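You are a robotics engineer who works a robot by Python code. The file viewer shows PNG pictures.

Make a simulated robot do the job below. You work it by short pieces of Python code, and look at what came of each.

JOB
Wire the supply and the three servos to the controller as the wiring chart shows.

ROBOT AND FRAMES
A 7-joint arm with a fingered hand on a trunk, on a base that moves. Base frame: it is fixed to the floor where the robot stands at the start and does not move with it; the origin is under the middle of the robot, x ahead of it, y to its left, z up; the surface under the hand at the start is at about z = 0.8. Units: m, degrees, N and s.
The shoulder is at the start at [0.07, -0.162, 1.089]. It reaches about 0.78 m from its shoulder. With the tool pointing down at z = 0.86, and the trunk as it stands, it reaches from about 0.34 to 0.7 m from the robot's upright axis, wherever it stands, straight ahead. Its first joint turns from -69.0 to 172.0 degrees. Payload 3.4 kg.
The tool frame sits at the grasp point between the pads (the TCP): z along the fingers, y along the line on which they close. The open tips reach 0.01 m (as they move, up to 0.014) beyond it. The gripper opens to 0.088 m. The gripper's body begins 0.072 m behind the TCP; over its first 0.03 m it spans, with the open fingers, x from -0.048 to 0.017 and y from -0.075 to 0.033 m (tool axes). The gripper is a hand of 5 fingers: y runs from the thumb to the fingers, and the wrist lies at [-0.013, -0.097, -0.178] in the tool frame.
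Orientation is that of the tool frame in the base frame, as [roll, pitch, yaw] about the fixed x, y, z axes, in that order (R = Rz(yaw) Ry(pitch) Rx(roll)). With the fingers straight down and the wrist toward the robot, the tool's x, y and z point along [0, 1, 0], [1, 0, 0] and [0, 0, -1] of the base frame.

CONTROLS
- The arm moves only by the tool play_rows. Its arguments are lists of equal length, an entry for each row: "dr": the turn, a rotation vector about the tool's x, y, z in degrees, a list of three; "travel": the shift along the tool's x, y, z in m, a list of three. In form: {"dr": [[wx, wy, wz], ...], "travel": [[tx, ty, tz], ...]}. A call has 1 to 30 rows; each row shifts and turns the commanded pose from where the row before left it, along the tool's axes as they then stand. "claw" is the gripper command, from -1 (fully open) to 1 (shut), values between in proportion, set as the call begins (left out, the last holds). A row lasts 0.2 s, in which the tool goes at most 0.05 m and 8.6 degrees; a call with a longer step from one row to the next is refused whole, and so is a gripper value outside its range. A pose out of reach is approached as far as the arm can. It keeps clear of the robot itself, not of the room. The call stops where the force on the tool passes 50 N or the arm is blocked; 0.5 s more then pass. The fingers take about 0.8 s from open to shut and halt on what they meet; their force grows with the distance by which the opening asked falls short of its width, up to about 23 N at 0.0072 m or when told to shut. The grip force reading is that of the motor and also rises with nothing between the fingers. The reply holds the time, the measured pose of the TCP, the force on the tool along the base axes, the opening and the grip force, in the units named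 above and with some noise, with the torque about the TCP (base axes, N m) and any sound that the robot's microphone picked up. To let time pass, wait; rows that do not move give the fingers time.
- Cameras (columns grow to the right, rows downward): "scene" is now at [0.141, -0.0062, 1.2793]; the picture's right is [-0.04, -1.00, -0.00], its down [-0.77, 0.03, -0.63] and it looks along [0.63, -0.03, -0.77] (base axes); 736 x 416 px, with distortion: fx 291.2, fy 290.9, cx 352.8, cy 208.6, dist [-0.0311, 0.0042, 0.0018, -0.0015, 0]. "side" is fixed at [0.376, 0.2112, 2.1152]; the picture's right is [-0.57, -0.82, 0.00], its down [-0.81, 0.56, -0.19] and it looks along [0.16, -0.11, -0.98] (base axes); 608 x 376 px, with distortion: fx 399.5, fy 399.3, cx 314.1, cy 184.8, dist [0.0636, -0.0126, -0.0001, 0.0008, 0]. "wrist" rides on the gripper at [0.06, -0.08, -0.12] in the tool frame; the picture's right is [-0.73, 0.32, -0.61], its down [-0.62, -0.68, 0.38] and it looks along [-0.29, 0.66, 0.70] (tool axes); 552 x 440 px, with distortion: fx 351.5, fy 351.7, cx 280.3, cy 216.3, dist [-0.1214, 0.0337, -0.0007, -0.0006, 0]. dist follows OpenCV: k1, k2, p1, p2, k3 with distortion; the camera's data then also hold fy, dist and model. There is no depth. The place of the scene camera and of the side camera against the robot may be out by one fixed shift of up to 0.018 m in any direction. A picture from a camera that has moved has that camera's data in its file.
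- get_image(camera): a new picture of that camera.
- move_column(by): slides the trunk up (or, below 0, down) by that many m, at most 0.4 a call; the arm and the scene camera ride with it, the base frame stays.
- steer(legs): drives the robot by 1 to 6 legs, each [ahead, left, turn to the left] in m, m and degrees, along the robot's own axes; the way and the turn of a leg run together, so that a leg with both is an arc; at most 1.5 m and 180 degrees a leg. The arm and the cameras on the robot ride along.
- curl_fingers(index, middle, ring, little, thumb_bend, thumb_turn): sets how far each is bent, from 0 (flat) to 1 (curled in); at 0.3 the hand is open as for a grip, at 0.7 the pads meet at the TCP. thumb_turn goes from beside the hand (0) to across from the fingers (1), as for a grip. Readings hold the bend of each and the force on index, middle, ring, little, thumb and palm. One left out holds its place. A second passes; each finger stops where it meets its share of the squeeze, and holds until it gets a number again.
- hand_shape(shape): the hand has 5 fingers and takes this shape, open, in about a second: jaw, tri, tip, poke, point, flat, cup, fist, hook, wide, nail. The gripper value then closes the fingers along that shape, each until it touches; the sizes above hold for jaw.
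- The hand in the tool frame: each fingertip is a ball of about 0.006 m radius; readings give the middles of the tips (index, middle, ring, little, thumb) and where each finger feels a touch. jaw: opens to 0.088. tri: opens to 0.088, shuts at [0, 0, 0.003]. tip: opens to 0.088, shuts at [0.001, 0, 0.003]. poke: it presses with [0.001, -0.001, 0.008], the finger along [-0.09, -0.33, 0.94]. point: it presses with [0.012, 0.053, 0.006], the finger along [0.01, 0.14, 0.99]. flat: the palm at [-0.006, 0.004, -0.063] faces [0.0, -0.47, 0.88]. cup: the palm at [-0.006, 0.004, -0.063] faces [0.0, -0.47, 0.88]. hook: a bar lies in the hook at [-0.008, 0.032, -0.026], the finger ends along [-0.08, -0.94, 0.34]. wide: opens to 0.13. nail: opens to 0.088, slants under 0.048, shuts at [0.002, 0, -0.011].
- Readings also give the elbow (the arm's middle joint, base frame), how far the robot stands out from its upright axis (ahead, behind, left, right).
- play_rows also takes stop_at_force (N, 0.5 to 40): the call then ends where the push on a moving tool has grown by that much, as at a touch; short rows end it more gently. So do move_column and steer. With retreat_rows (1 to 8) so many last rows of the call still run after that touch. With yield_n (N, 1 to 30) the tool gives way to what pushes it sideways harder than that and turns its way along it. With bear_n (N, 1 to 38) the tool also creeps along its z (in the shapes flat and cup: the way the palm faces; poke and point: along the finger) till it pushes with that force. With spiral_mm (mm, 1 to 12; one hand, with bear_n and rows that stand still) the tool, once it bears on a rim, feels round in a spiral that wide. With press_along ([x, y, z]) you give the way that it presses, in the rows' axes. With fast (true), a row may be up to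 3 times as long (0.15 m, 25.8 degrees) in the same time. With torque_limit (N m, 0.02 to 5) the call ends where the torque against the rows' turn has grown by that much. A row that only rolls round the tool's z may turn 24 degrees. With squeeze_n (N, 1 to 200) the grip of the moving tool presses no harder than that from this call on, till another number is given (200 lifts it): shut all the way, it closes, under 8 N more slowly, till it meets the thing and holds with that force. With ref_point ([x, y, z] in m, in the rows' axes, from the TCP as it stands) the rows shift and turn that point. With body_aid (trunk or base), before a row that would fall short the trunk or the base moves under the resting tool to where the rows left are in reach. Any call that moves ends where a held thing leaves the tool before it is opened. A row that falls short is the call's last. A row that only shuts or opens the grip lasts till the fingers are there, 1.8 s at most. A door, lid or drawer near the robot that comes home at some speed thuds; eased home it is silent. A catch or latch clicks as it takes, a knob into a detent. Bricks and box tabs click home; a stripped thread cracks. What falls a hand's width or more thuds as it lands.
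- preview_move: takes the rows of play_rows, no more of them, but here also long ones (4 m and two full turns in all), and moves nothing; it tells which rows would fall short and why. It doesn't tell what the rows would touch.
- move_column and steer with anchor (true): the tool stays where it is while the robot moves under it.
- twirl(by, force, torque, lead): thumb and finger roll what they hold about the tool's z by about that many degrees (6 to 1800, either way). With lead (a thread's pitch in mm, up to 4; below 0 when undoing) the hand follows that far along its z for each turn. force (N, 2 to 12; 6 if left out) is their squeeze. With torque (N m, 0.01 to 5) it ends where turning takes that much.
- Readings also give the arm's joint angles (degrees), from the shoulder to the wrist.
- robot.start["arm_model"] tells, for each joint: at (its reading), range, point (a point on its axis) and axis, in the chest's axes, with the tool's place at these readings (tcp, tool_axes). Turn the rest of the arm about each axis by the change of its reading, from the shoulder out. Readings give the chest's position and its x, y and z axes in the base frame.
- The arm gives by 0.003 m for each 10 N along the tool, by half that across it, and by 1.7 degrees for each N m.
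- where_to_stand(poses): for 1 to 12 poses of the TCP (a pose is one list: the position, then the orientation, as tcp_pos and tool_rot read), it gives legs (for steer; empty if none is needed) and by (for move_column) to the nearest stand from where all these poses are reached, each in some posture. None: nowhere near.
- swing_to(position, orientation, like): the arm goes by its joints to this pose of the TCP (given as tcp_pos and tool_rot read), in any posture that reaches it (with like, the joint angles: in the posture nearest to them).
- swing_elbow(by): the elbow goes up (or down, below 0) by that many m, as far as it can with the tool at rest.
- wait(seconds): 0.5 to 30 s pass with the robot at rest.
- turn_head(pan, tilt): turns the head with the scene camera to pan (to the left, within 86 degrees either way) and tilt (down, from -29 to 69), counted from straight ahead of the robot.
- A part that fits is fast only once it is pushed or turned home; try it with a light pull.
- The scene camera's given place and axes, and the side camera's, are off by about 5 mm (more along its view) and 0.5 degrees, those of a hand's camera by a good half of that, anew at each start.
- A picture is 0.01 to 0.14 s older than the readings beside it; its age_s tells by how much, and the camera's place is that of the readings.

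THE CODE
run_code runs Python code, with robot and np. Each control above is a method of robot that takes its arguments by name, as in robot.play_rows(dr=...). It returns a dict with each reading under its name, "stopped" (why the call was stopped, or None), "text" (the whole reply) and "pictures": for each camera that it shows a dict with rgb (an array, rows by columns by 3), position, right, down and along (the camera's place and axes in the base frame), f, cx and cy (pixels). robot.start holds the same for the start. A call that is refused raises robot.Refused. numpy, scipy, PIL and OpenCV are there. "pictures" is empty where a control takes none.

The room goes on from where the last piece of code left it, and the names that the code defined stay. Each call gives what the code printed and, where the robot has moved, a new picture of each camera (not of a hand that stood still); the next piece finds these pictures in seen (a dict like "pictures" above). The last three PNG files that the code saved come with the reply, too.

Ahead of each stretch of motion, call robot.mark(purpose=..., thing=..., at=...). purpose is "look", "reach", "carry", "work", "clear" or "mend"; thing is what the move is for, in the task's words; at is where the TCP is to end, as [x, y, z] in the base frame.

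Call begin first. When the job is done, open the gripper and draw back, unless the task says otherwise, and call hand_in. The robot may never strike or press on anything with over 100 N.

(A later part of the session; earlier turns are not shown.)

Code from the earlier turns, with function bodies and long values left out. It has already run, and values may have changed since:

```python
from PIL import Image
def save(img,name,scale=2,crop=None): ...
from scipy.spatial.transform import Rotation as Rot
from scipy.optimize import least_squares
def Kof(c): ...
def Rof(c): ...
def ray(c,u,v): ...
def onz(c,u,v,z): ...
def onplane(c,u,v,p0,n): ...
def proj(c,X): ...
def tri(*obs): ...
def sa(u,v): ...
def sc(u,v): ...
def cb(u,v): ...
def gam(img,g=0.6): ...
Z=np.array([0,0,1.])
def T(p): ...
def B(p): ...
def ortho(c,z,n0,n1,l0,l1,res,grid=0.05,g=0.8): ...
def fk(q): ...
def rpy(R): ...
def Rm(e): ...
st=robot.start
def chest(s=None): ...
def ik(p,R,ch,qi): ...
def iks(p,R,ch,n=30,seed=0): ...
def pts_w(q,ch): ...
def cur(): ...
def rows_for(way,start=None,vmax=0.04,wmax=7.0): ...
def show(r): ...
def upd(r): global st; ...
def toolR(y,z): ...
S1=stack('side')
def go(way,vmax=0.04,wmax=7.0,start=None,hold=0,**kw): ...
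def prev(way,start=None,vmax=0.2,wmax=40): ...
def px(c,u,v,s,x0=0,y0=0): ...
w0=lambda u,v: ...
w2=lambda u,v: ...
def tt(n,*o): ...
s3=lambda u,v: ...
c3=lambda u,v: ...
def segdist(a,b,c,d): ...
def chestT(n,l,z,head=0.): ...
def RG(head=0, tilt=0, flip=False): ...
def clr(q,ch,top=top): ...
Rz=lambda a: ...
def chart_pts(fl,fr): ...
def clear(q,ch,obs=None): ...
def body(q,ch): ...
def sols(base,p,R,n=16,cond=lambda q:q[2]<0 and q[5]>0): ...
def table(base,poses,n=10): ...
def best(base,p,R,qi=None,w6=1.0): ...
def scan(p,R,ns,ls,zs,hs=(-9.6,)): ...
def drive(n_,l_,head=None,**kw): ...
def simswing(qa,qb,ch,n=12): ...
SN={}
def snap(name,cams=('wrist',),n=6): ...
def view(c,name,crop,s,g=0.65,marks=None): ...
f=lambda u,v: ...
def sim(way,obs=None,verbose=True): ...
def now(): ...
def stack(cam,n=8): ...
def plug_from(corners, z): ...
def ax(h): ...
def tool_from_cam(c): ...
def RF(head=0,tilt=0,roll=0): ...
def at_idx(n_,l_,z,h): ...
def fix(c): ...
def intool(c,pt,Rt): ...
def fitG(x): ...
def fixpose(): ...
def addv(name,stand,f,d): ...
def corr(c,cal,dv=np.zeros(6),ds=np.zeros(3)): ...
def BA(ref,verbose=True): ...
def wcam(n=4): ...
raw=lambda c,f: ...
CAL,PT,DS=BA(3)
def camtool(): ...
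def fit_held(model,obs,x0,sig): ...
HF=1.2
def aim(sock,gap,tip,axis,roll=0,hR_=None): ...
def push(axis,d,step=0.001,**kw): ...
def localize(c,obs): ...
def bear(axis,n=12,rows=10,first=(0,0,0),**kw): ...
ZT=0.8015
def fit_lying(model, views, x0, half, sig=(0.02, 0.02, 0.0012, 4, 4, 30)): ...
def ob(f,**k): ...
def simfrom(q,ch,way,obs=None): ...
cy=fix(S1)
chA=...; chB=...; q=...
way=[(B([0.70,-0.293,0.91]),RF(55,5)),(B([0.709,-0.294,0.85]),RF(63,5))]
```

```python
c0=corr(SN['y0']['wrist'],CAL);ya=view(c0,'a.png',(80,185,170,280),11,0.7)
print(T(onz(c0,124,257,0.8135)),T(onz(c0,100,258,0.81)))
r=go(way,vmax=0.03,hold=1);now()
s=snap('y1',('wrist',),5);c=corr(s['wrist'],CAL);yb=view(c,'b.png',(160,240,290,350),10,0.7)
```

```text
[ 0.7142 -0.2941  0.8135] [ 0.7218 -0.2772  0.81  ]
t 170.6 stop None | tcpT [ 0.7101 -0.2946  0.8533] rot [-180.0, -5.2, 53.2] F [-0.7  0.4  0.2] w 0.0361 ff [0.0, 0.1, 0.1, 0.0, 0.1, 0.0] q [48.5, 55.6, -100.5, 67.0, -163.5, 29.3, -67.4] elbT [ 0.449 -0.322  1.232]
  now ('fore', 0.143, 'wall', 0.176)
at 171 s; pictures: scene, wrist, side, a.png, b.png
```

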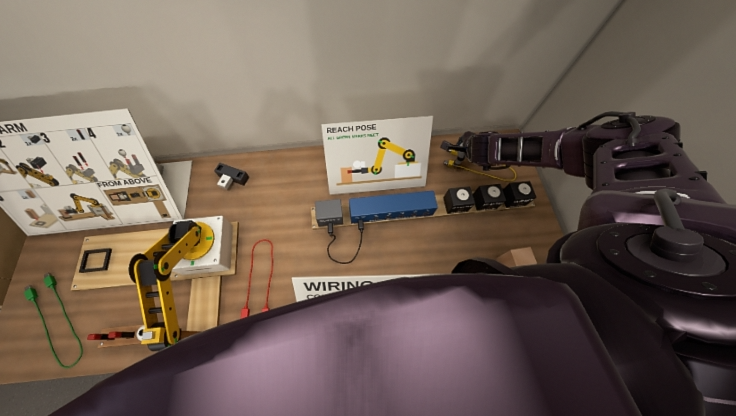

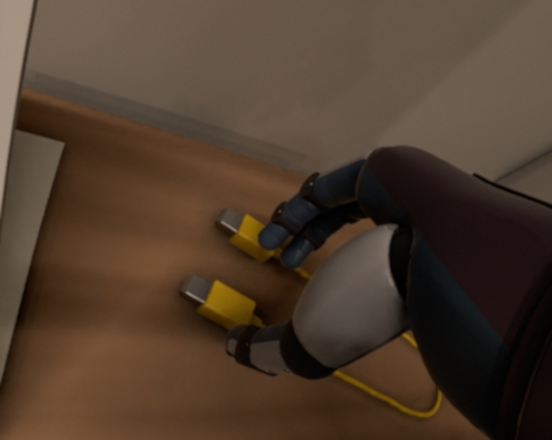

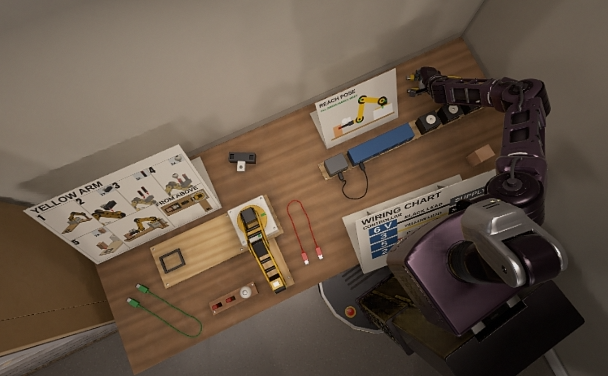

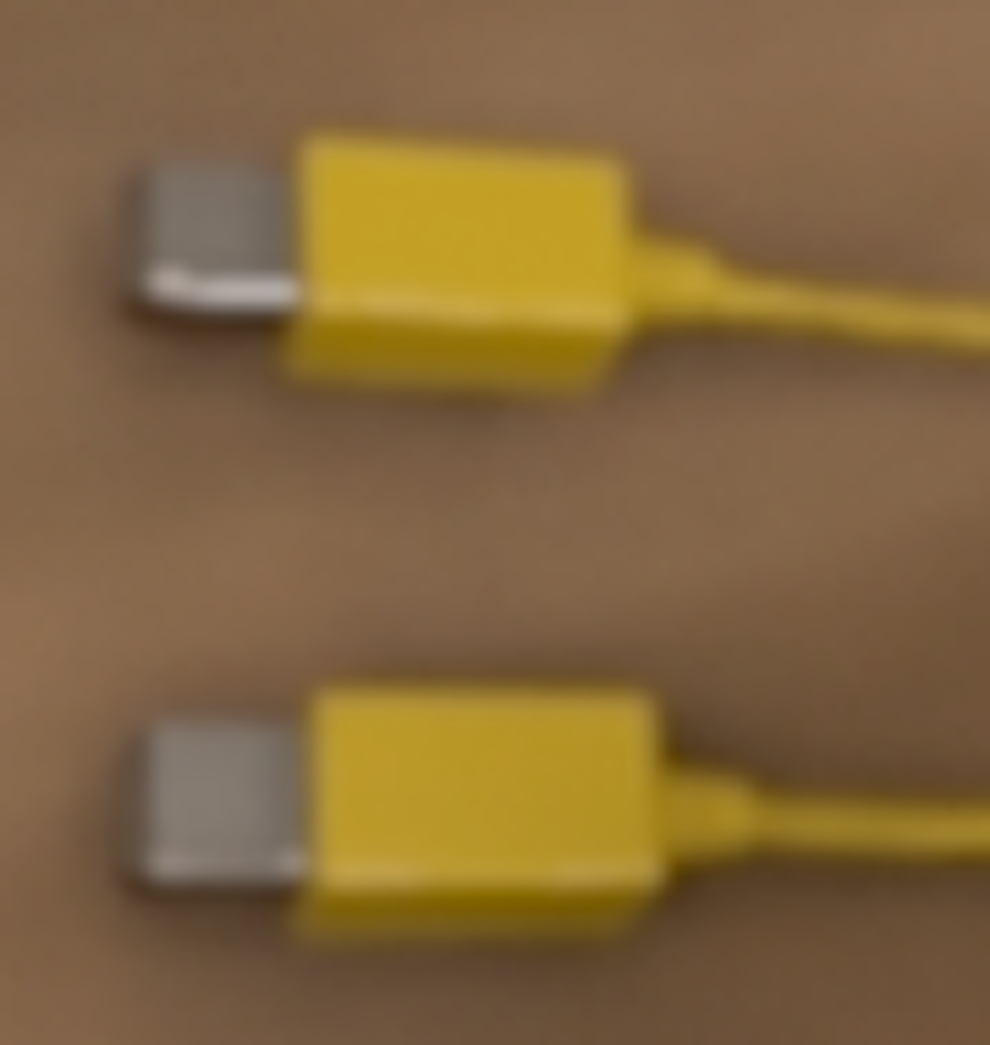

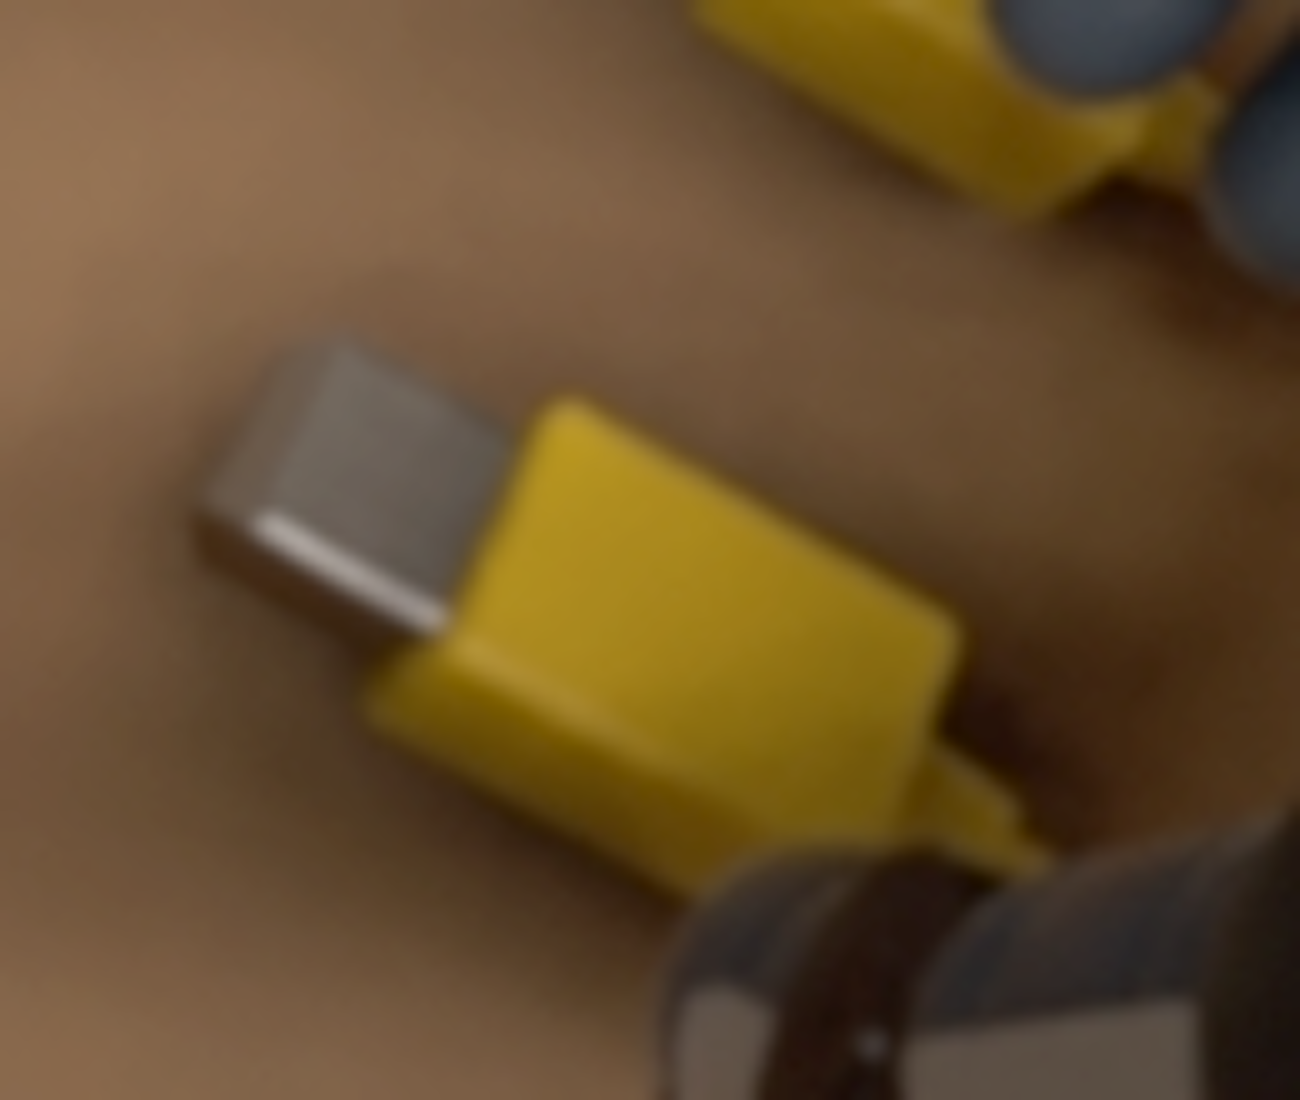

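```python
oa=ob(ya,FRT=(312,688),RRT=(655,692),RLT=(662,890),FLT=(312,895),FLB=(298,938),tip=(122,808),rel=(752,815))
obb=ob(yb,FRT=(565,398),RRT=(962,628),FLT=(448,640),FLB=(365,712),tipR=(300,348),tipL=(200,505))
def flat(L,Wd,H,bl,bw,rl): 
    return dict(FRT=(L/2,Wd/2,-H/2),FLT=(L/2,-Wd/2,-H/2),RRT=(-L/2,Wd/2,-H/2),RLT=(-L/2,-Wd/2,-H/2),FLB=(L/2,-Wd/2,H/2),FRB=(L/2,Wd/2,H/2),RLB=(-L/2,-Wd/2,H/2),RRB=(-L/2,Wd/2,H/2),tip=(L/2+bl,0,0),tipR=(L/2+bl,bw/2,0),tipL=(L/2+bl,-bw/2,0),rel=(-L/2-rl,0,0))
def f(x):
    m=flat(*x[4:]);p,R=B(x[:3]),RF(x[3])
    return np.concatenate([(proj(c,np.array([m[k] for k in o])@R.T+p)-np.array(list(o.values()))).ravel() for c,o in [oa,obb]]+[[(x[2]-x[6]/2-ZT)/0.001]])
r=least_squares(f,[0.714,-0.294,0.807,63,.027,.017,.011,.013,.01,.008],x_scale=0.001);print(r.x.round(4),r.fun.round(1))
xf=r.x;FL=flat(*r.x[4:])
c=wcam(6);p,R=B(xf[:3]),RF(xf[3])
f1=view(c,'a.png',(0,0,552,440),2,marks=proj(c,np.array(list(FL.values()))@R.T+p))
c=fix(stack('side',4));view(c,'b.png',(100,0,608,376),2.2)
c=fix(stack('scene',4));view(c,'c.png',(0,0,736,416),1.7)
```

```text
[ 0.7138 -0.2948  0.8066 67.1962  0.0256  0.0155  0.0113  0.0129  0.0102  0.0084] [ 0.6  1.9  0.2  1.8  0.8  0.6  1.2  0.6  0.3  1.1  0.7  2.1  0.   1.2 -0.1 -1.4  0.1 -1.6  0.1  0.   0.3 -1.9 -0.7 -1.1  0.9 -0.2 -0.5]
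at 171 s; pictures: a.png, b.png, c.png
```

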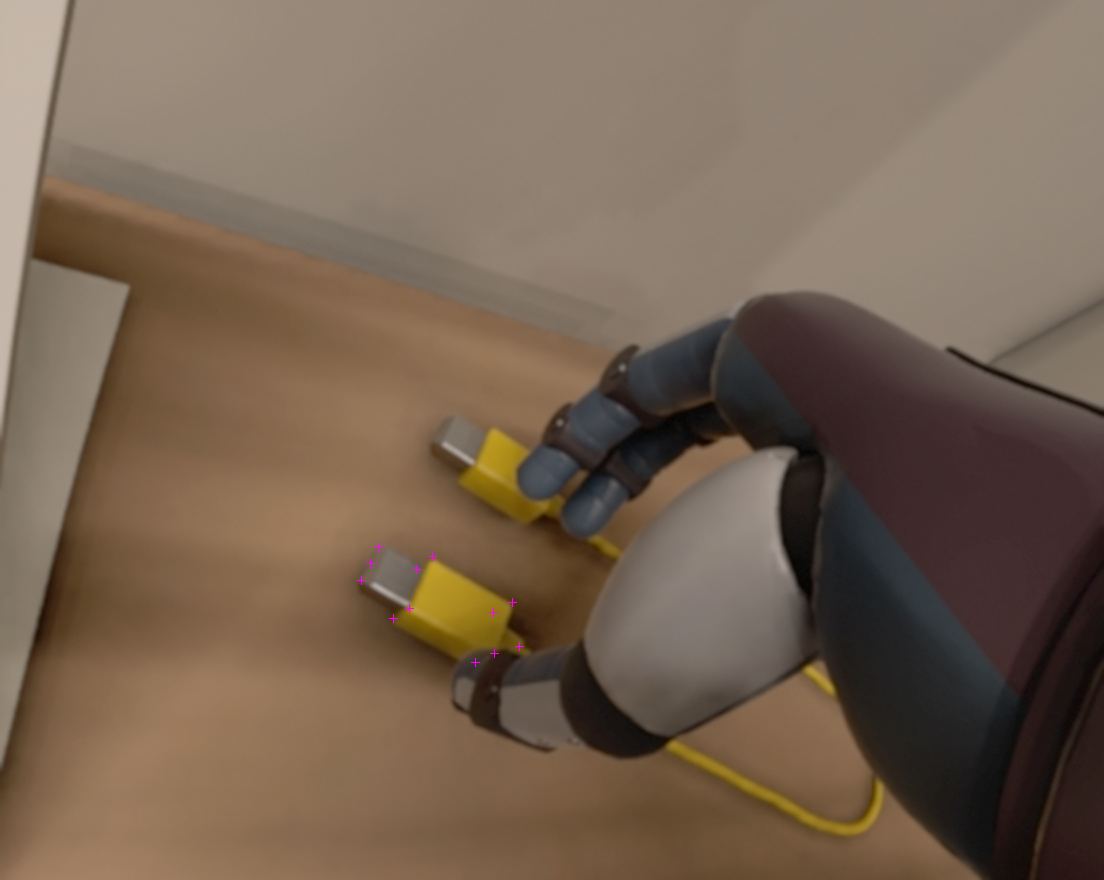

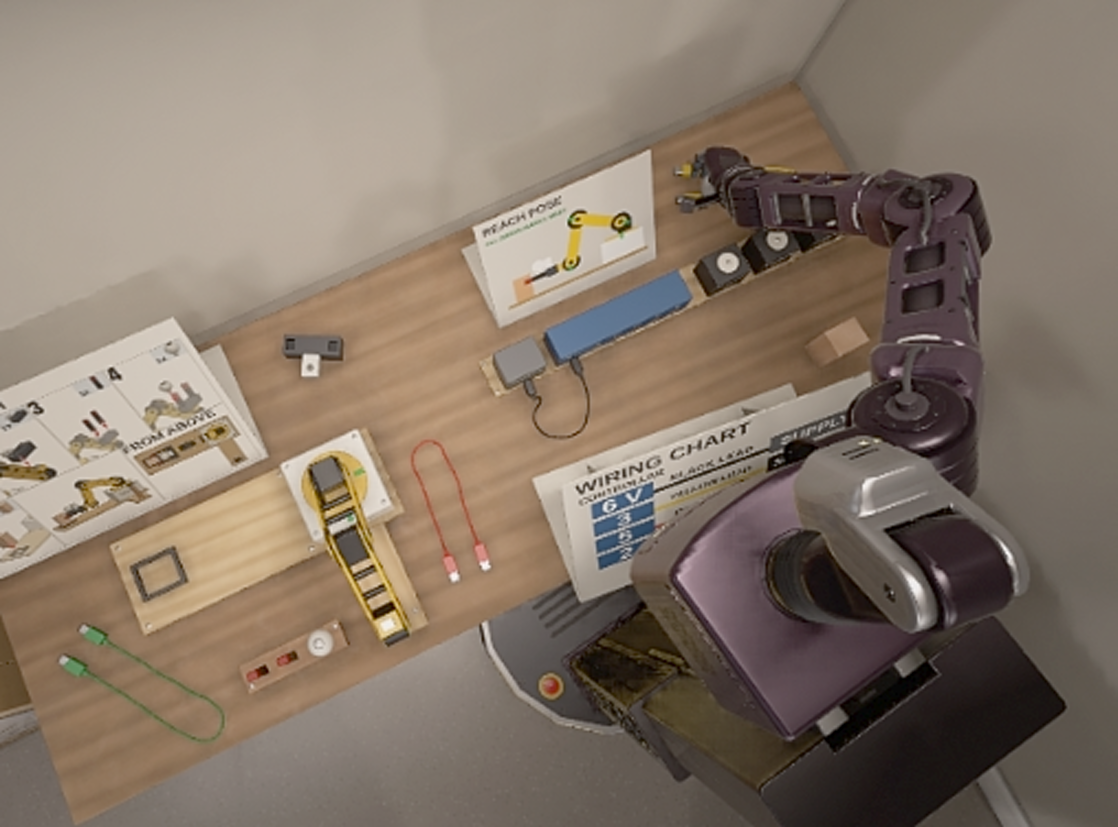

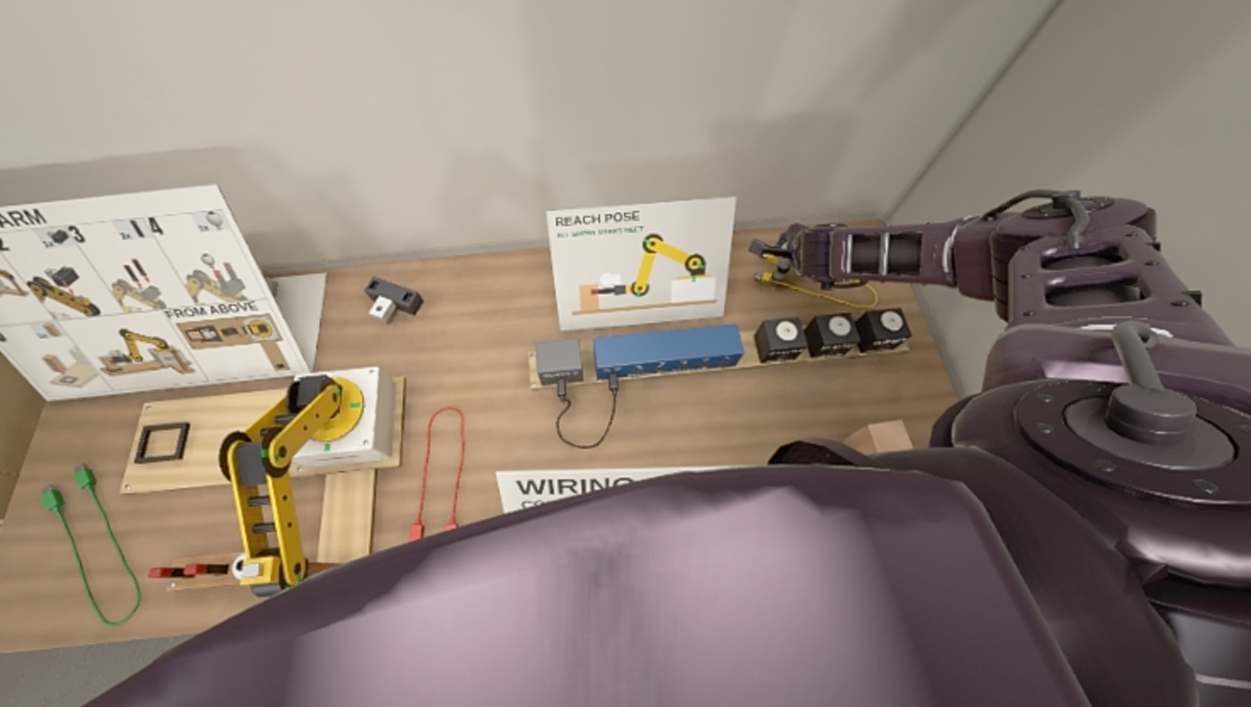

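```python
of=ob(f1,FRT=(492,428),FLT=(470,470),FLB=(460,482),tipR=(452,418),tipL=(432,443))
x2=fit_lying(FL,[of],(0.755,-0.313,63),0.0056)
Rp=RF(67,5);pc=B([0.7138,-0.2948,0.8075])
d=Rp.T@(B(x2[:3])-pc);print('far plug in tool',d)
pg=pc-Rp@np.array([0.0003,-0.001,0.0033]);print(T(pg))
way=[(pg+Z*0.018,Rp),(pg,Rp,0.008)]
prev(way);sim(way)
```

```text
lying [ 0.7556 -0.3133  0.8071 -3.5867 -1.692  62.5302] res [ 1.3  1.   1.1 -1.2 -1.3 -0.3 -1.7  0.5  0.5  0.1]
far plug in tool [-0.0007  0.0458  0.0003]
[ 0.7145 -0.2957  0.8108]
every row is in reach
fingertips at the last pose, as now bent (base frame): [[0.679, -0.416, 0.804], [0.671, -0.429, 0.804], [0.636, -0.428, 0.853], [0.629, -0.437, 0.857], [0.633, -0.397, 0.805]]
  sim [ 0.714 -0.296  0.829] [  42.   51.  -92.   57. -164.   22.  -76.] [ 0.45 -0.31  1.21] ('up', 0.119, 'wall', 0.185)
  sim [ 0.714 -0.296  0.811] [  38.   48.  -87.   50. -164.   19.  -79.] [ 0.45 -0.29  1.19] ('up', 0.103, 'wall', 0.195)
  worst ('up', 0.103) wall 0.185
at 171 s; pictures: scene, wrist, side
```

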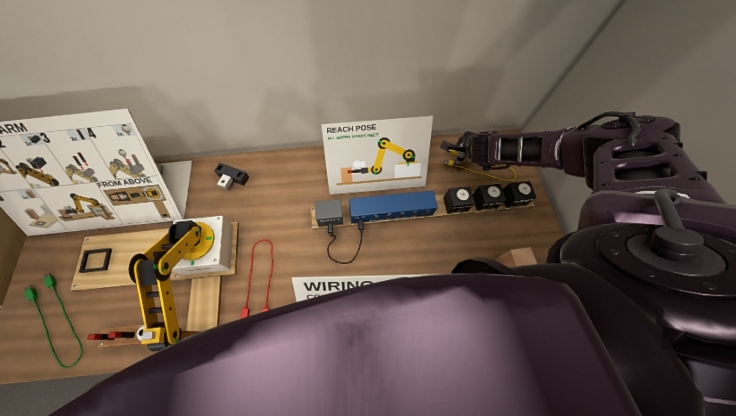

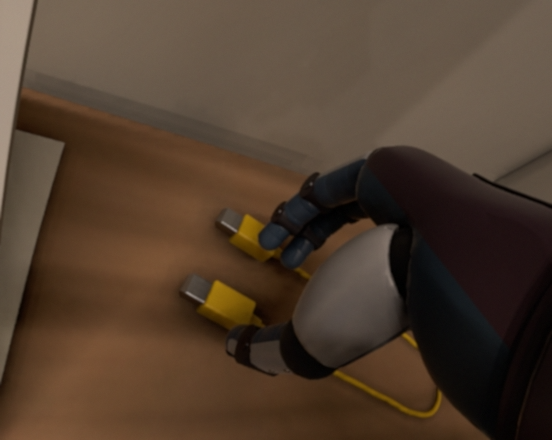

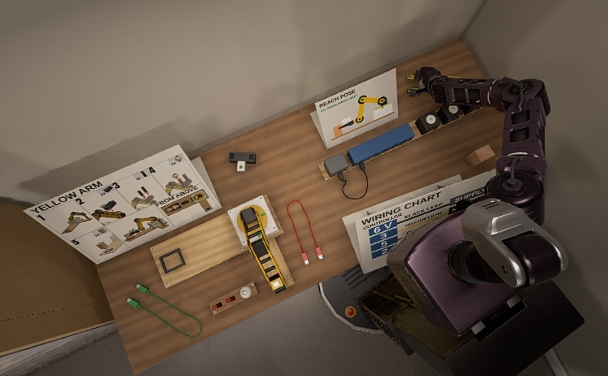

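```python
pg=B([0.7145,-0.2957,0.8115])
robot.mark(purpose='reach',thing='yellow lead',at=pg.tolist())
r=go([(pg+Z*0.012,Rp,0.015)],claw=0.22)
r=go([(pg,Rp,0.003)],stop_at_force=3,start=(pg+Z*0.012,Rp))
c=wcam(4);p,R=B(xf[:3]),RF(xf[3])
f2=view(c,'a.png',(130,130,380,360),4,marks=proj(c,np.array(list(FL.values()))@R.T+p));now()
```

```text
t 171.6 stop None | tcpT [ 0.7165 -0.2957  0.8204] rot [-179.9, -4.9, 57.3] F [0.5 0.3 0. ] w 0.0342 ff [0.1, 0.1, 0.1, 0.1, 0.0, 0.0] q [41.6, 49.6, -92.8, 53.9, -163.9, 20.7, -75.2] elbT [ 0.449 -0.3    1.202]
t 172.9 stop stopped in row 4: the force on the tool changed by as much as was asked; the commanded pose now lies on the row's line, as far along as the tool got | tcpT [ 0.7142 -0.2963  0.8138] rot [-179.9, -4.9, 57.2] F [ 0.2  0.3 -0.2] w 0.0337 ff [0.0, 0.0, 0.0, 0.0, 0.1, 0.1] q [39.2, 48.9, -88.8, 52.6, -164.1, 20.5, -77.6] elbT [ 0.447 -0.298  1.19 ]
  now ('up', 0.106, 'wall', 0.191)
at 173 s; pictures: scene, wrist, side, a.png
```

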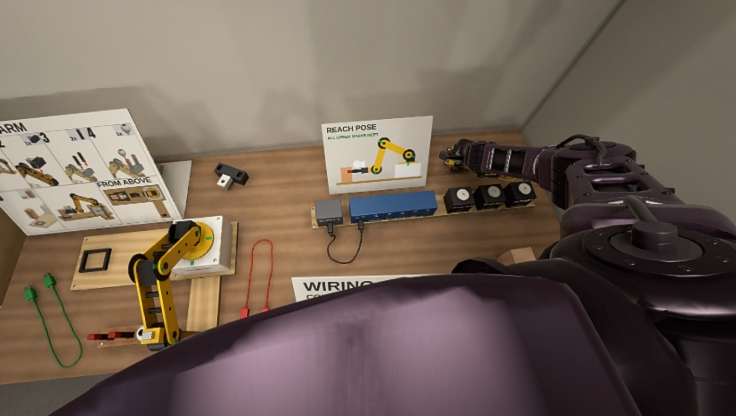

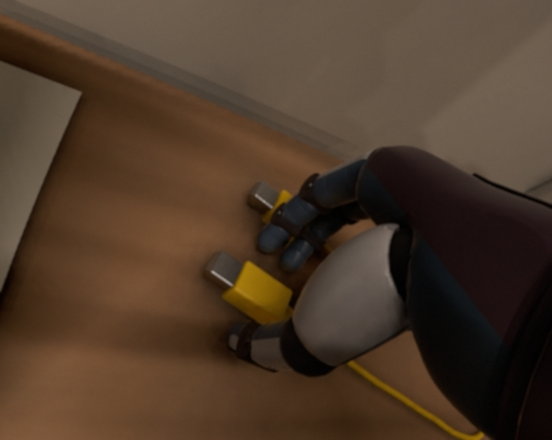

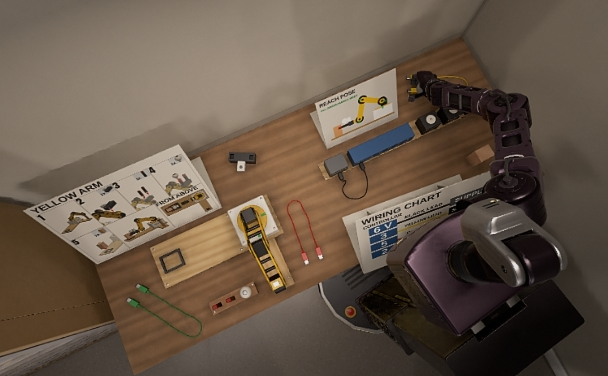

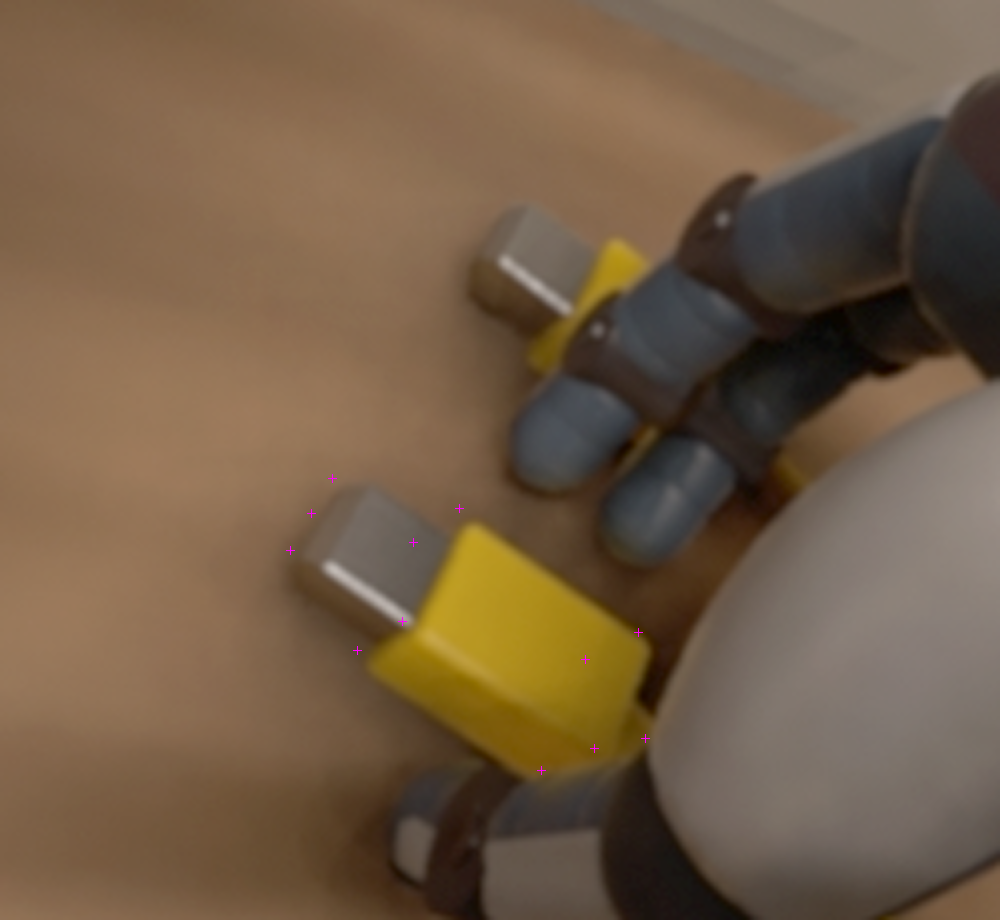

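```python
o=ob(f2,FRT=(472,520),RRT=(655,648),FLT=(416,634),FLB=(366,665),RLT=(608,765))
x2=fit_lying(FL,[o],(0.714,-0.296,67),0.0056)
c=o[0];ct=camtool();Rt=Rof(c)@Rof(ct).T;pt=c['position']-Rt@ct['position'];print('tcp by cam',T(pt))
print('plug in tool',Rt.T@(B(x2[:3])-pt),(Rt.T@RF(x2[5]))[:,0])
print(st['text'])
```

```text
lying [ 0.712  -0.2961  0.8075  0.1603 -0.5822 66.2221] res [ 0.2  0.4 -0.8  0.  -0.3  0.1  0.8 -0.2 -0.1 -0.2]
tcp by cam [ 0.7131 -0.2963  0.8139]
plug in tool [-0.0007 -0.0011  0.0064] [0.9966 0.0096 0.0818]
clock: 172.9
tcp_pos: [0.6545, -0.4118, 0.8138]
tool_rot: [-179.9, -4.9, 57.2]
wrist_force: [0.3, 0.3, -0.2]
wrist_torque: [-0.02, -0.01, 0.01]
width: 0.0337
finger_force: 0.1
shape: tri
bend: [0.54, 0.54, 0.95, 0.96, 0.55, 1.0]
finger forces: [0.0, 0.0, 0.0, 0.0, 0.1, 0.1]
fingertips: [[0.0081, 0.0242, 0.004], [-0.0073, 0.023, 0.0034], [-0.0216, -0.006, -0.0464], [-0.0311, -0.0074, -0.0522], [-0.0002, -0.024, 0.0026]]
joint angles: [39.2, 48.9, -88.8, 52.6, -164.1, 20.5, -77.6]
elbow: [0.3905, -0.3683, 1.1896]
joints allow a turn about the tool's z of: [60.0, -40.0]
trunk travel left (down, up): [-0.852, 0.088]
robot x, y, heading: [0.1751, 0.0026, 0.2]
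stands out: [0.521, 0.261, 0.261, 0.479]
chest position: [0.1746, 0.0023, 1.3659]
chest axes: [[1.0, 0.0045, -0.0004], [-0.0045, 1.0, 0.0023], [0.0004, -0.0023, 1.0]]
head pan, tilt: [-15.0, 66.0]
stopped in row 4: the force on the tool changed by as much as was asked; the commanded pose now lies on the row's line, as far along as the tool got
at 173 s; pictures: none, as the robot has not moved
```

```python
p,R=cur()
r=go([(p-Z*0.0018-R[:,0]*0.0007,Rp)],hold=4,claw=1,squeeze_n=14)
print(st['fingertips'],st['finger_force'])
c=wcam(4);f2=view(c,'a.png',(130,130,380,360),4)
```

```text
t 174.4 stop None | tcpT [ 0.7134 -0.2969  0.8128] rot [179.7, -5.0, 57.7] F [-0.5  0.3 -0.5] w 0.009 ff [7.4, 5.6, 0.0, 0.1, 13.0, 0.0] q [37.0, 48.3, -84.9, 51.6, -165.2, 19.8, -79.7] elbT [ 0.441 -0.295  1.186]
[[0.008, 0.0099, 0.0046], [-0.0079, 0.0112, 0.0033], [-0.0211, -0.0065, -0.0492], [-0.0298, -0.007, -0.0543], [-0.0005, -0.013, 0.0025]] 13.7
at 174 s; pictures: scene, wrist, side, a.png
```

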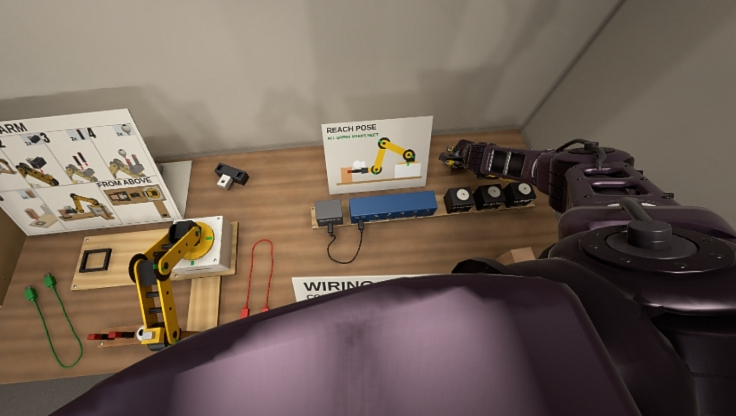

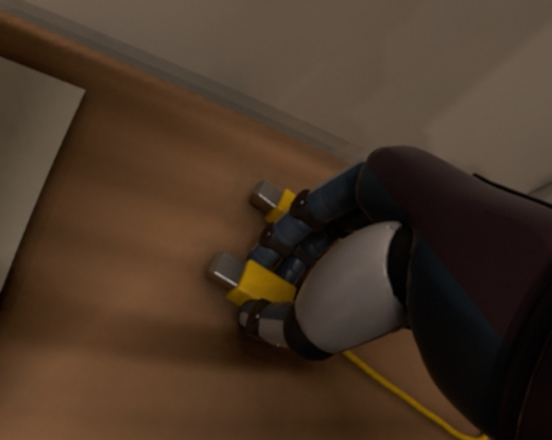

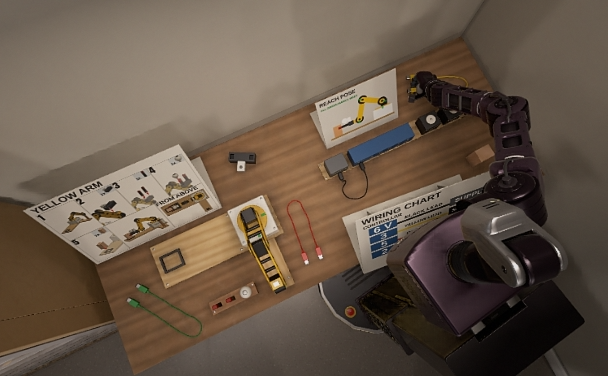

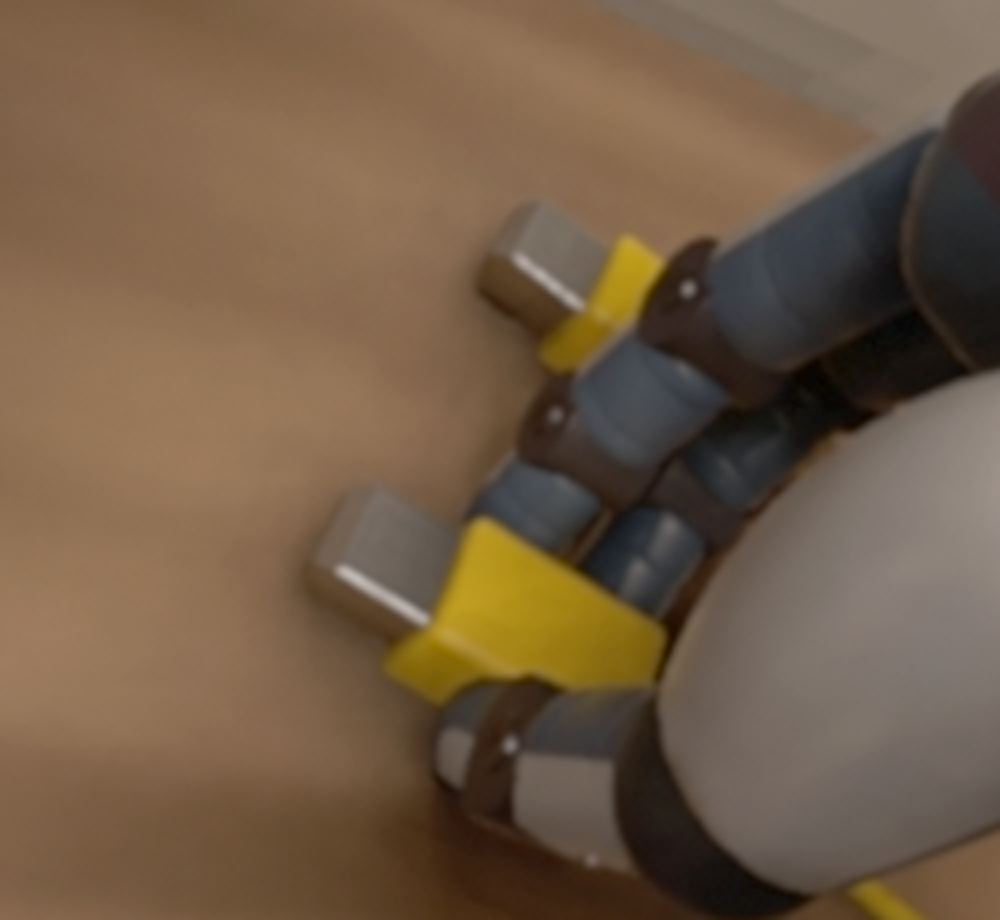

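```python
hp,hR=fit_held(FL,ob(f2,FRT=(480,515),RRT=(670,630),FLT=(436,628),FLB=(384,662))[1],[0,-0.001,0.0045,0,-5,0],np.array([.003,.003,.003,5,5,5]))
way=[(B([0.712,-0.30,0.86]),RF(66,6)),(B([0.70,-0.33,1.0]),RF(63,10)),(B([0.67,-0.35,1.15]),RF(63,15,-10)),(B([0.66,-0.35,1.28]),RF(63,20,-20))]
q=sim(way);r=prev(way)
ch2=chestT(0.16,0.17,1.37,0.2)
d=B([0.16,0.17,0])-B([0.172,0.032,0]);print('tcp after drive',T(way[-1][0]+d))
q2=simfrom(q,ch2,[(B([0.52,-0.37,1.28]),RF(65,15,-10)),(B([0.51,-0.37,1.17]),RF(65,10)),(B([0.51,-0.26,1.13]),RF(65,10)),(B([0.52,-0.14,1.03]),RF(35,5,10)),(B([0.52,-0.10,0.93]),RF(10,0,5)),(B([0.515,-0.11,0.84]),RF(1,5))])
```

```text
held [-0.0008 -0.0005  0.0035  2.6857 -5.9228 -2.4848] res [ 0.6 -0.6 -0.5  0.1 -0.6  0.2  0.5  0.3 -0.3  0.2 -0.3  0.5 -0.2 -0.5]
  tip [ 0.0248 -0.0017  0.0061] axis [ 0.9937 -0.0431  0.1032]
  sim [ 0.712 -0.3    0.86 ] [  40.   58.  -86.   67. -161.   27.  -81.] [ 0.43 -0.33  1.22] ('fore', 0.128, 'wall', 0.165)
  sim [ 0.7  -0.33  1.  ] [  51.   79.  -84.   93. -144.   35.  -92.] [ 0.39 -0.4   1.32] ('fore', 0.2, 'wall', 0.103)
  sim [ 0.67 -0.35  1.15] [  57.  101.  -77.  116. -141.   40.  -91.] [ 0.3  -0.42  1.39] ('up', 0.256, 'wall', 0.078)
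  sim [ 0.66 -0.35  1.28] [  64.  110.  -64.  124. -132.   47.  -94.] [ 0.25 -0.42  1.41] ('up', 0.256, 'wall', 0.079)
  worst ('fore', 0.128) wall 0.077
every row is in reach
fingertips at the last pose, as now bent (base frame): [[0.607, -0.455, 1.282], [0.598, -0.468, 1.278], [0.555, -0.469, 1.314], [0.547, -0.475, 1.315], [0.586, -0.446, 1.273]]
tcp after drive [ 0.648 -0.212  1.28 ]
   [ 0.52 -0.37  1.28] [  74.  128.  -76.   99.  -73.   42. -169.] [ 0.14 -0.26  1.42] ('thumb', 0.26) wall 0.127 
   [ 0.51 -0.37  1.17] [  72.  122.  -90.   97.  -77.   35. -171.] [ 0.17 -0.27  1.41] ('thumb', 0.18) wall 0.128 
   [ 0.51 -0.26  1.13] [  77.  124. -100.  123. -118.   35. -128.] [ 0.16 -0.27  1.4 ] ('thumb', 0.145) wall 0.165 
   [ 0.52 -0.14  1.03] [  85.   93. -124.  133. -147.   71.  -55.] [ 0.32 -0.28  1.35] ('hand', 0.115) wall 0.215 
   [ 0.52 -0.1   0.93] [  70.   62. -126.  116. -139.   81.  -13.] [ 0.45 -0.21  1.3 ] ('hand', 0.096) wall 0.238 
   [ 0.515 -0.11   0.84 ] [  55.   49. -125.   96. -143.   76.    2.] [ 0.46 -0.16  1.23] ('fore2', 0.078) wall 0.307
at 174 s; pictures: scene, wrist, side
```

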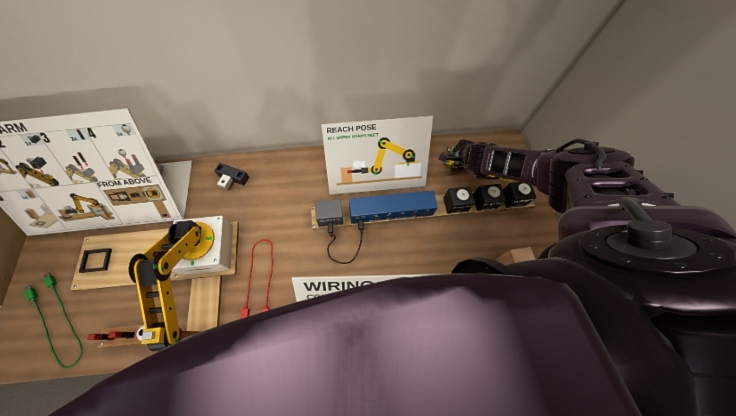

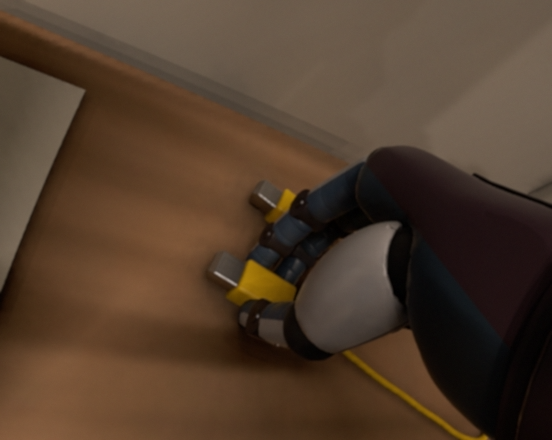

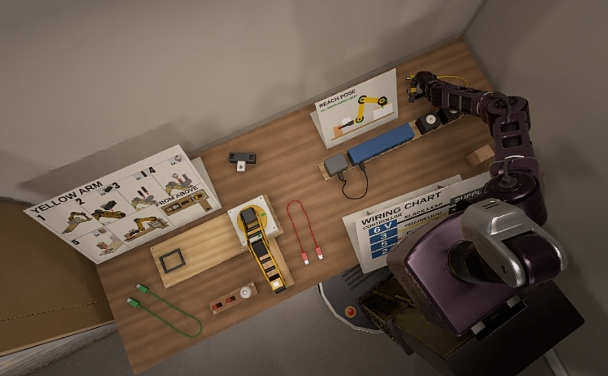

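```python
robot.mark(purpose='carry',thing='yellow lead',at=(PT['s3']-0.03*B(ax(HF))).tolist())
r=go([(way[0][0],way[0][1],0.015)]+way[1:3],vmax=0.03);now()
c=fix(stack('side',3));view(c,'b.png',(330,10,560,200),5)
c=fix(stack('scene',3));view(c,'c.png',(380,0,700,260),4)
```

```text
t 178.1 stop None | tcpT [ 0.6725 -0.3484  1.15  ] rot [170.4, -14.9, 53.2] F [-0.   0.7 -1.3] w 0.009 ff [8.0, 6.8, 0.0, 0.1, 14.6, 0.0] q [54.6, 100.4, -73.8, 115.9, -140.8, 40.7, -90.5] elbT [ 0.304 -0.421  1.391]
  now ('up', 0.256, 'wall', 0.079)
at 179 s; pictures: scene, wrist, side, b.png, c.png
```

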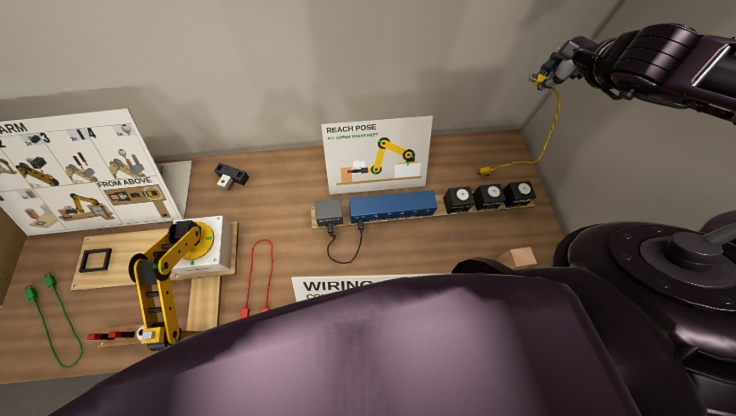

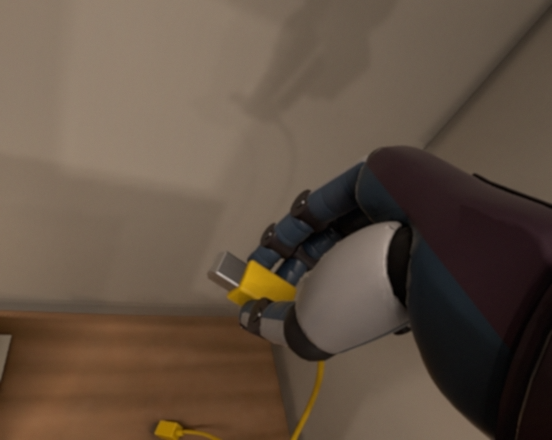

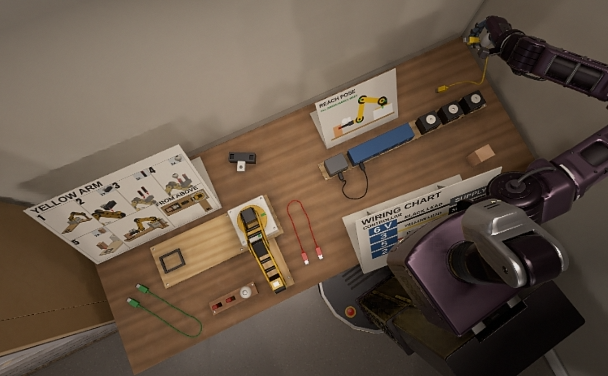

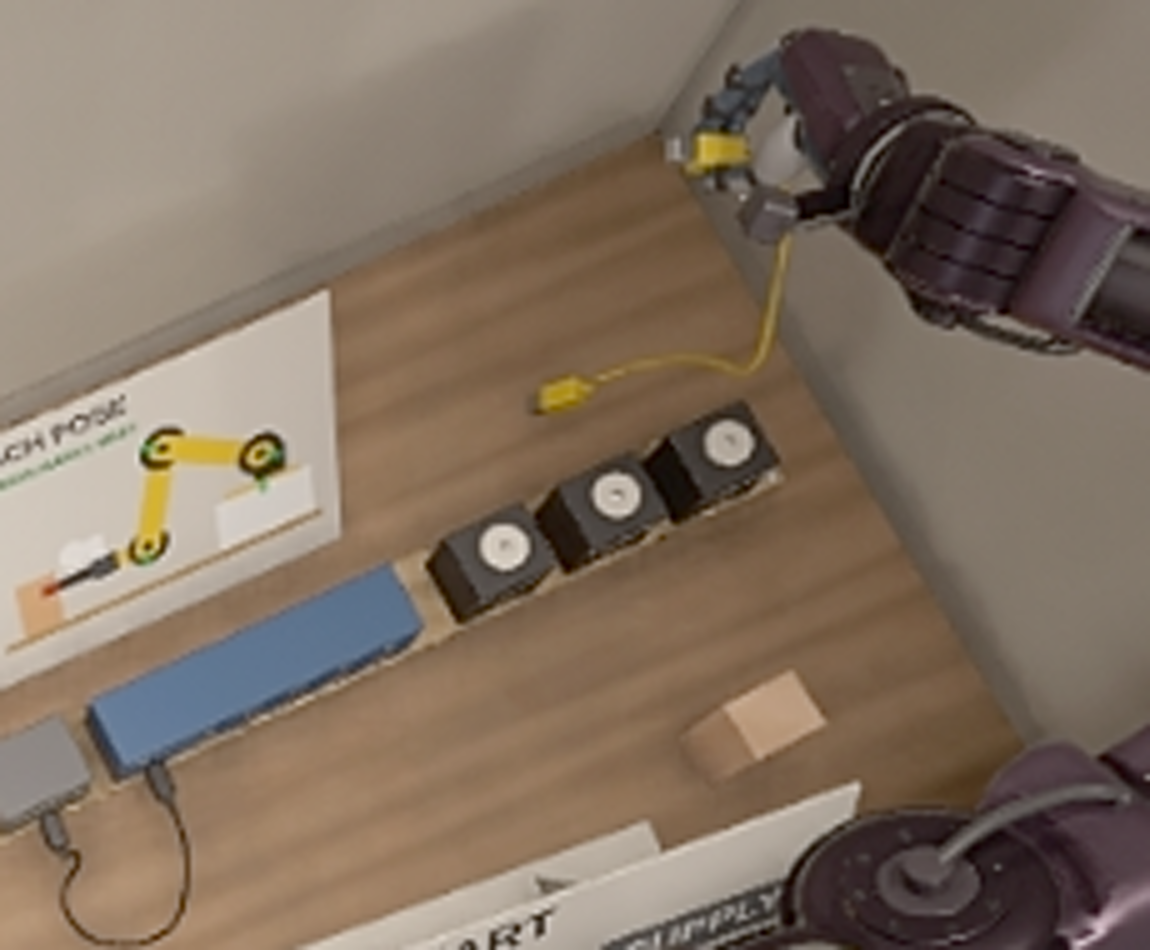

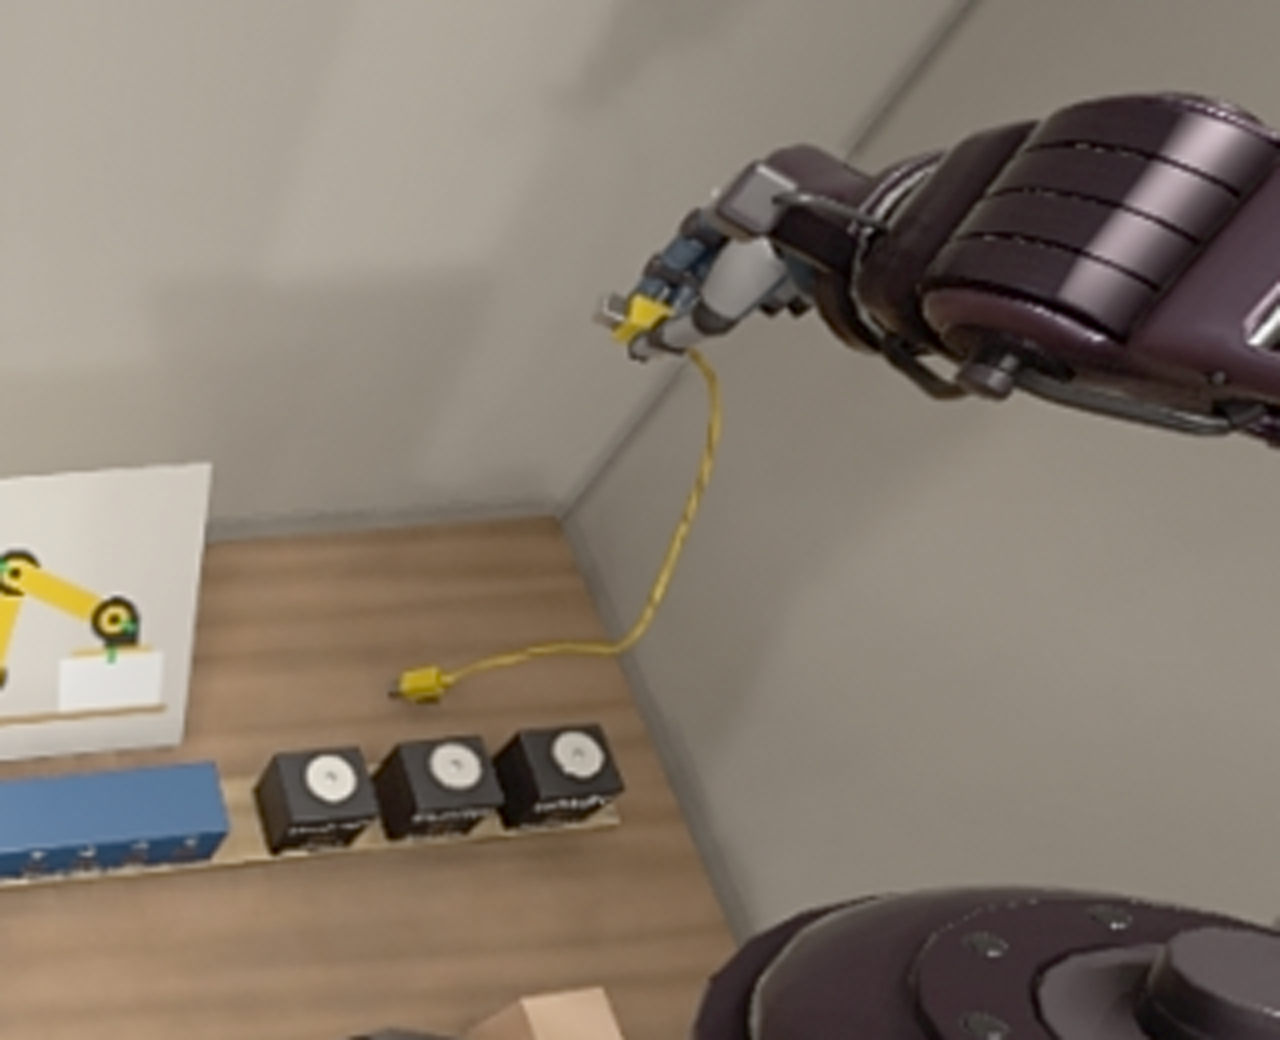

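```python
r=go([way[3]],vmax=0.025);now()
r=drive(0.16,0.17,anchor=True);now()
cs=fix(stack('side',3));fs=view(cs,'b.png',(360,0,590,190),5)
cc=fix(stack('scene',3));fc=view(cc,'c.png',(416,0,736,260),4)
```

```text
t 180.4 stop None | tcpT [ 0.6565 -0.3512  1.2808] rot [159.8, -19.8, 53.7] F [ 1.1  0.6 -1. ] w 0.009 ff [8.0, 6.4, 0.0, 0.0, 14.7, 0.1] q [62.8, 111.4, -62.8, 125.2, -131.6, 46.1, -93.7] elbT [ 0.249 -0.418  1.42 ]
  now ('up', 0.256, 'wall', 0.081)
t 184.4 stop None | tcpT [ 0.6578 -0.352   1.2808] rot [159.8, -19.9, 53.8] F [-1.4 -0.3 -0.2] w 0.0085 ff [7.4, 6.7, 0.1, 0.0, 14.2, 0.0] q [54.5, 112.3, -62.7, 94.4, -96.0, 25.1, -135.7] elbT [ 0.24  -0.275  1.43 ]
base [0.1588 0.1732 0.    ] 0.2
  now ('up', 0.261, 'wall', 0.149)
at 188 s; pictures: scene, wrist, side, b.png, c.png
```

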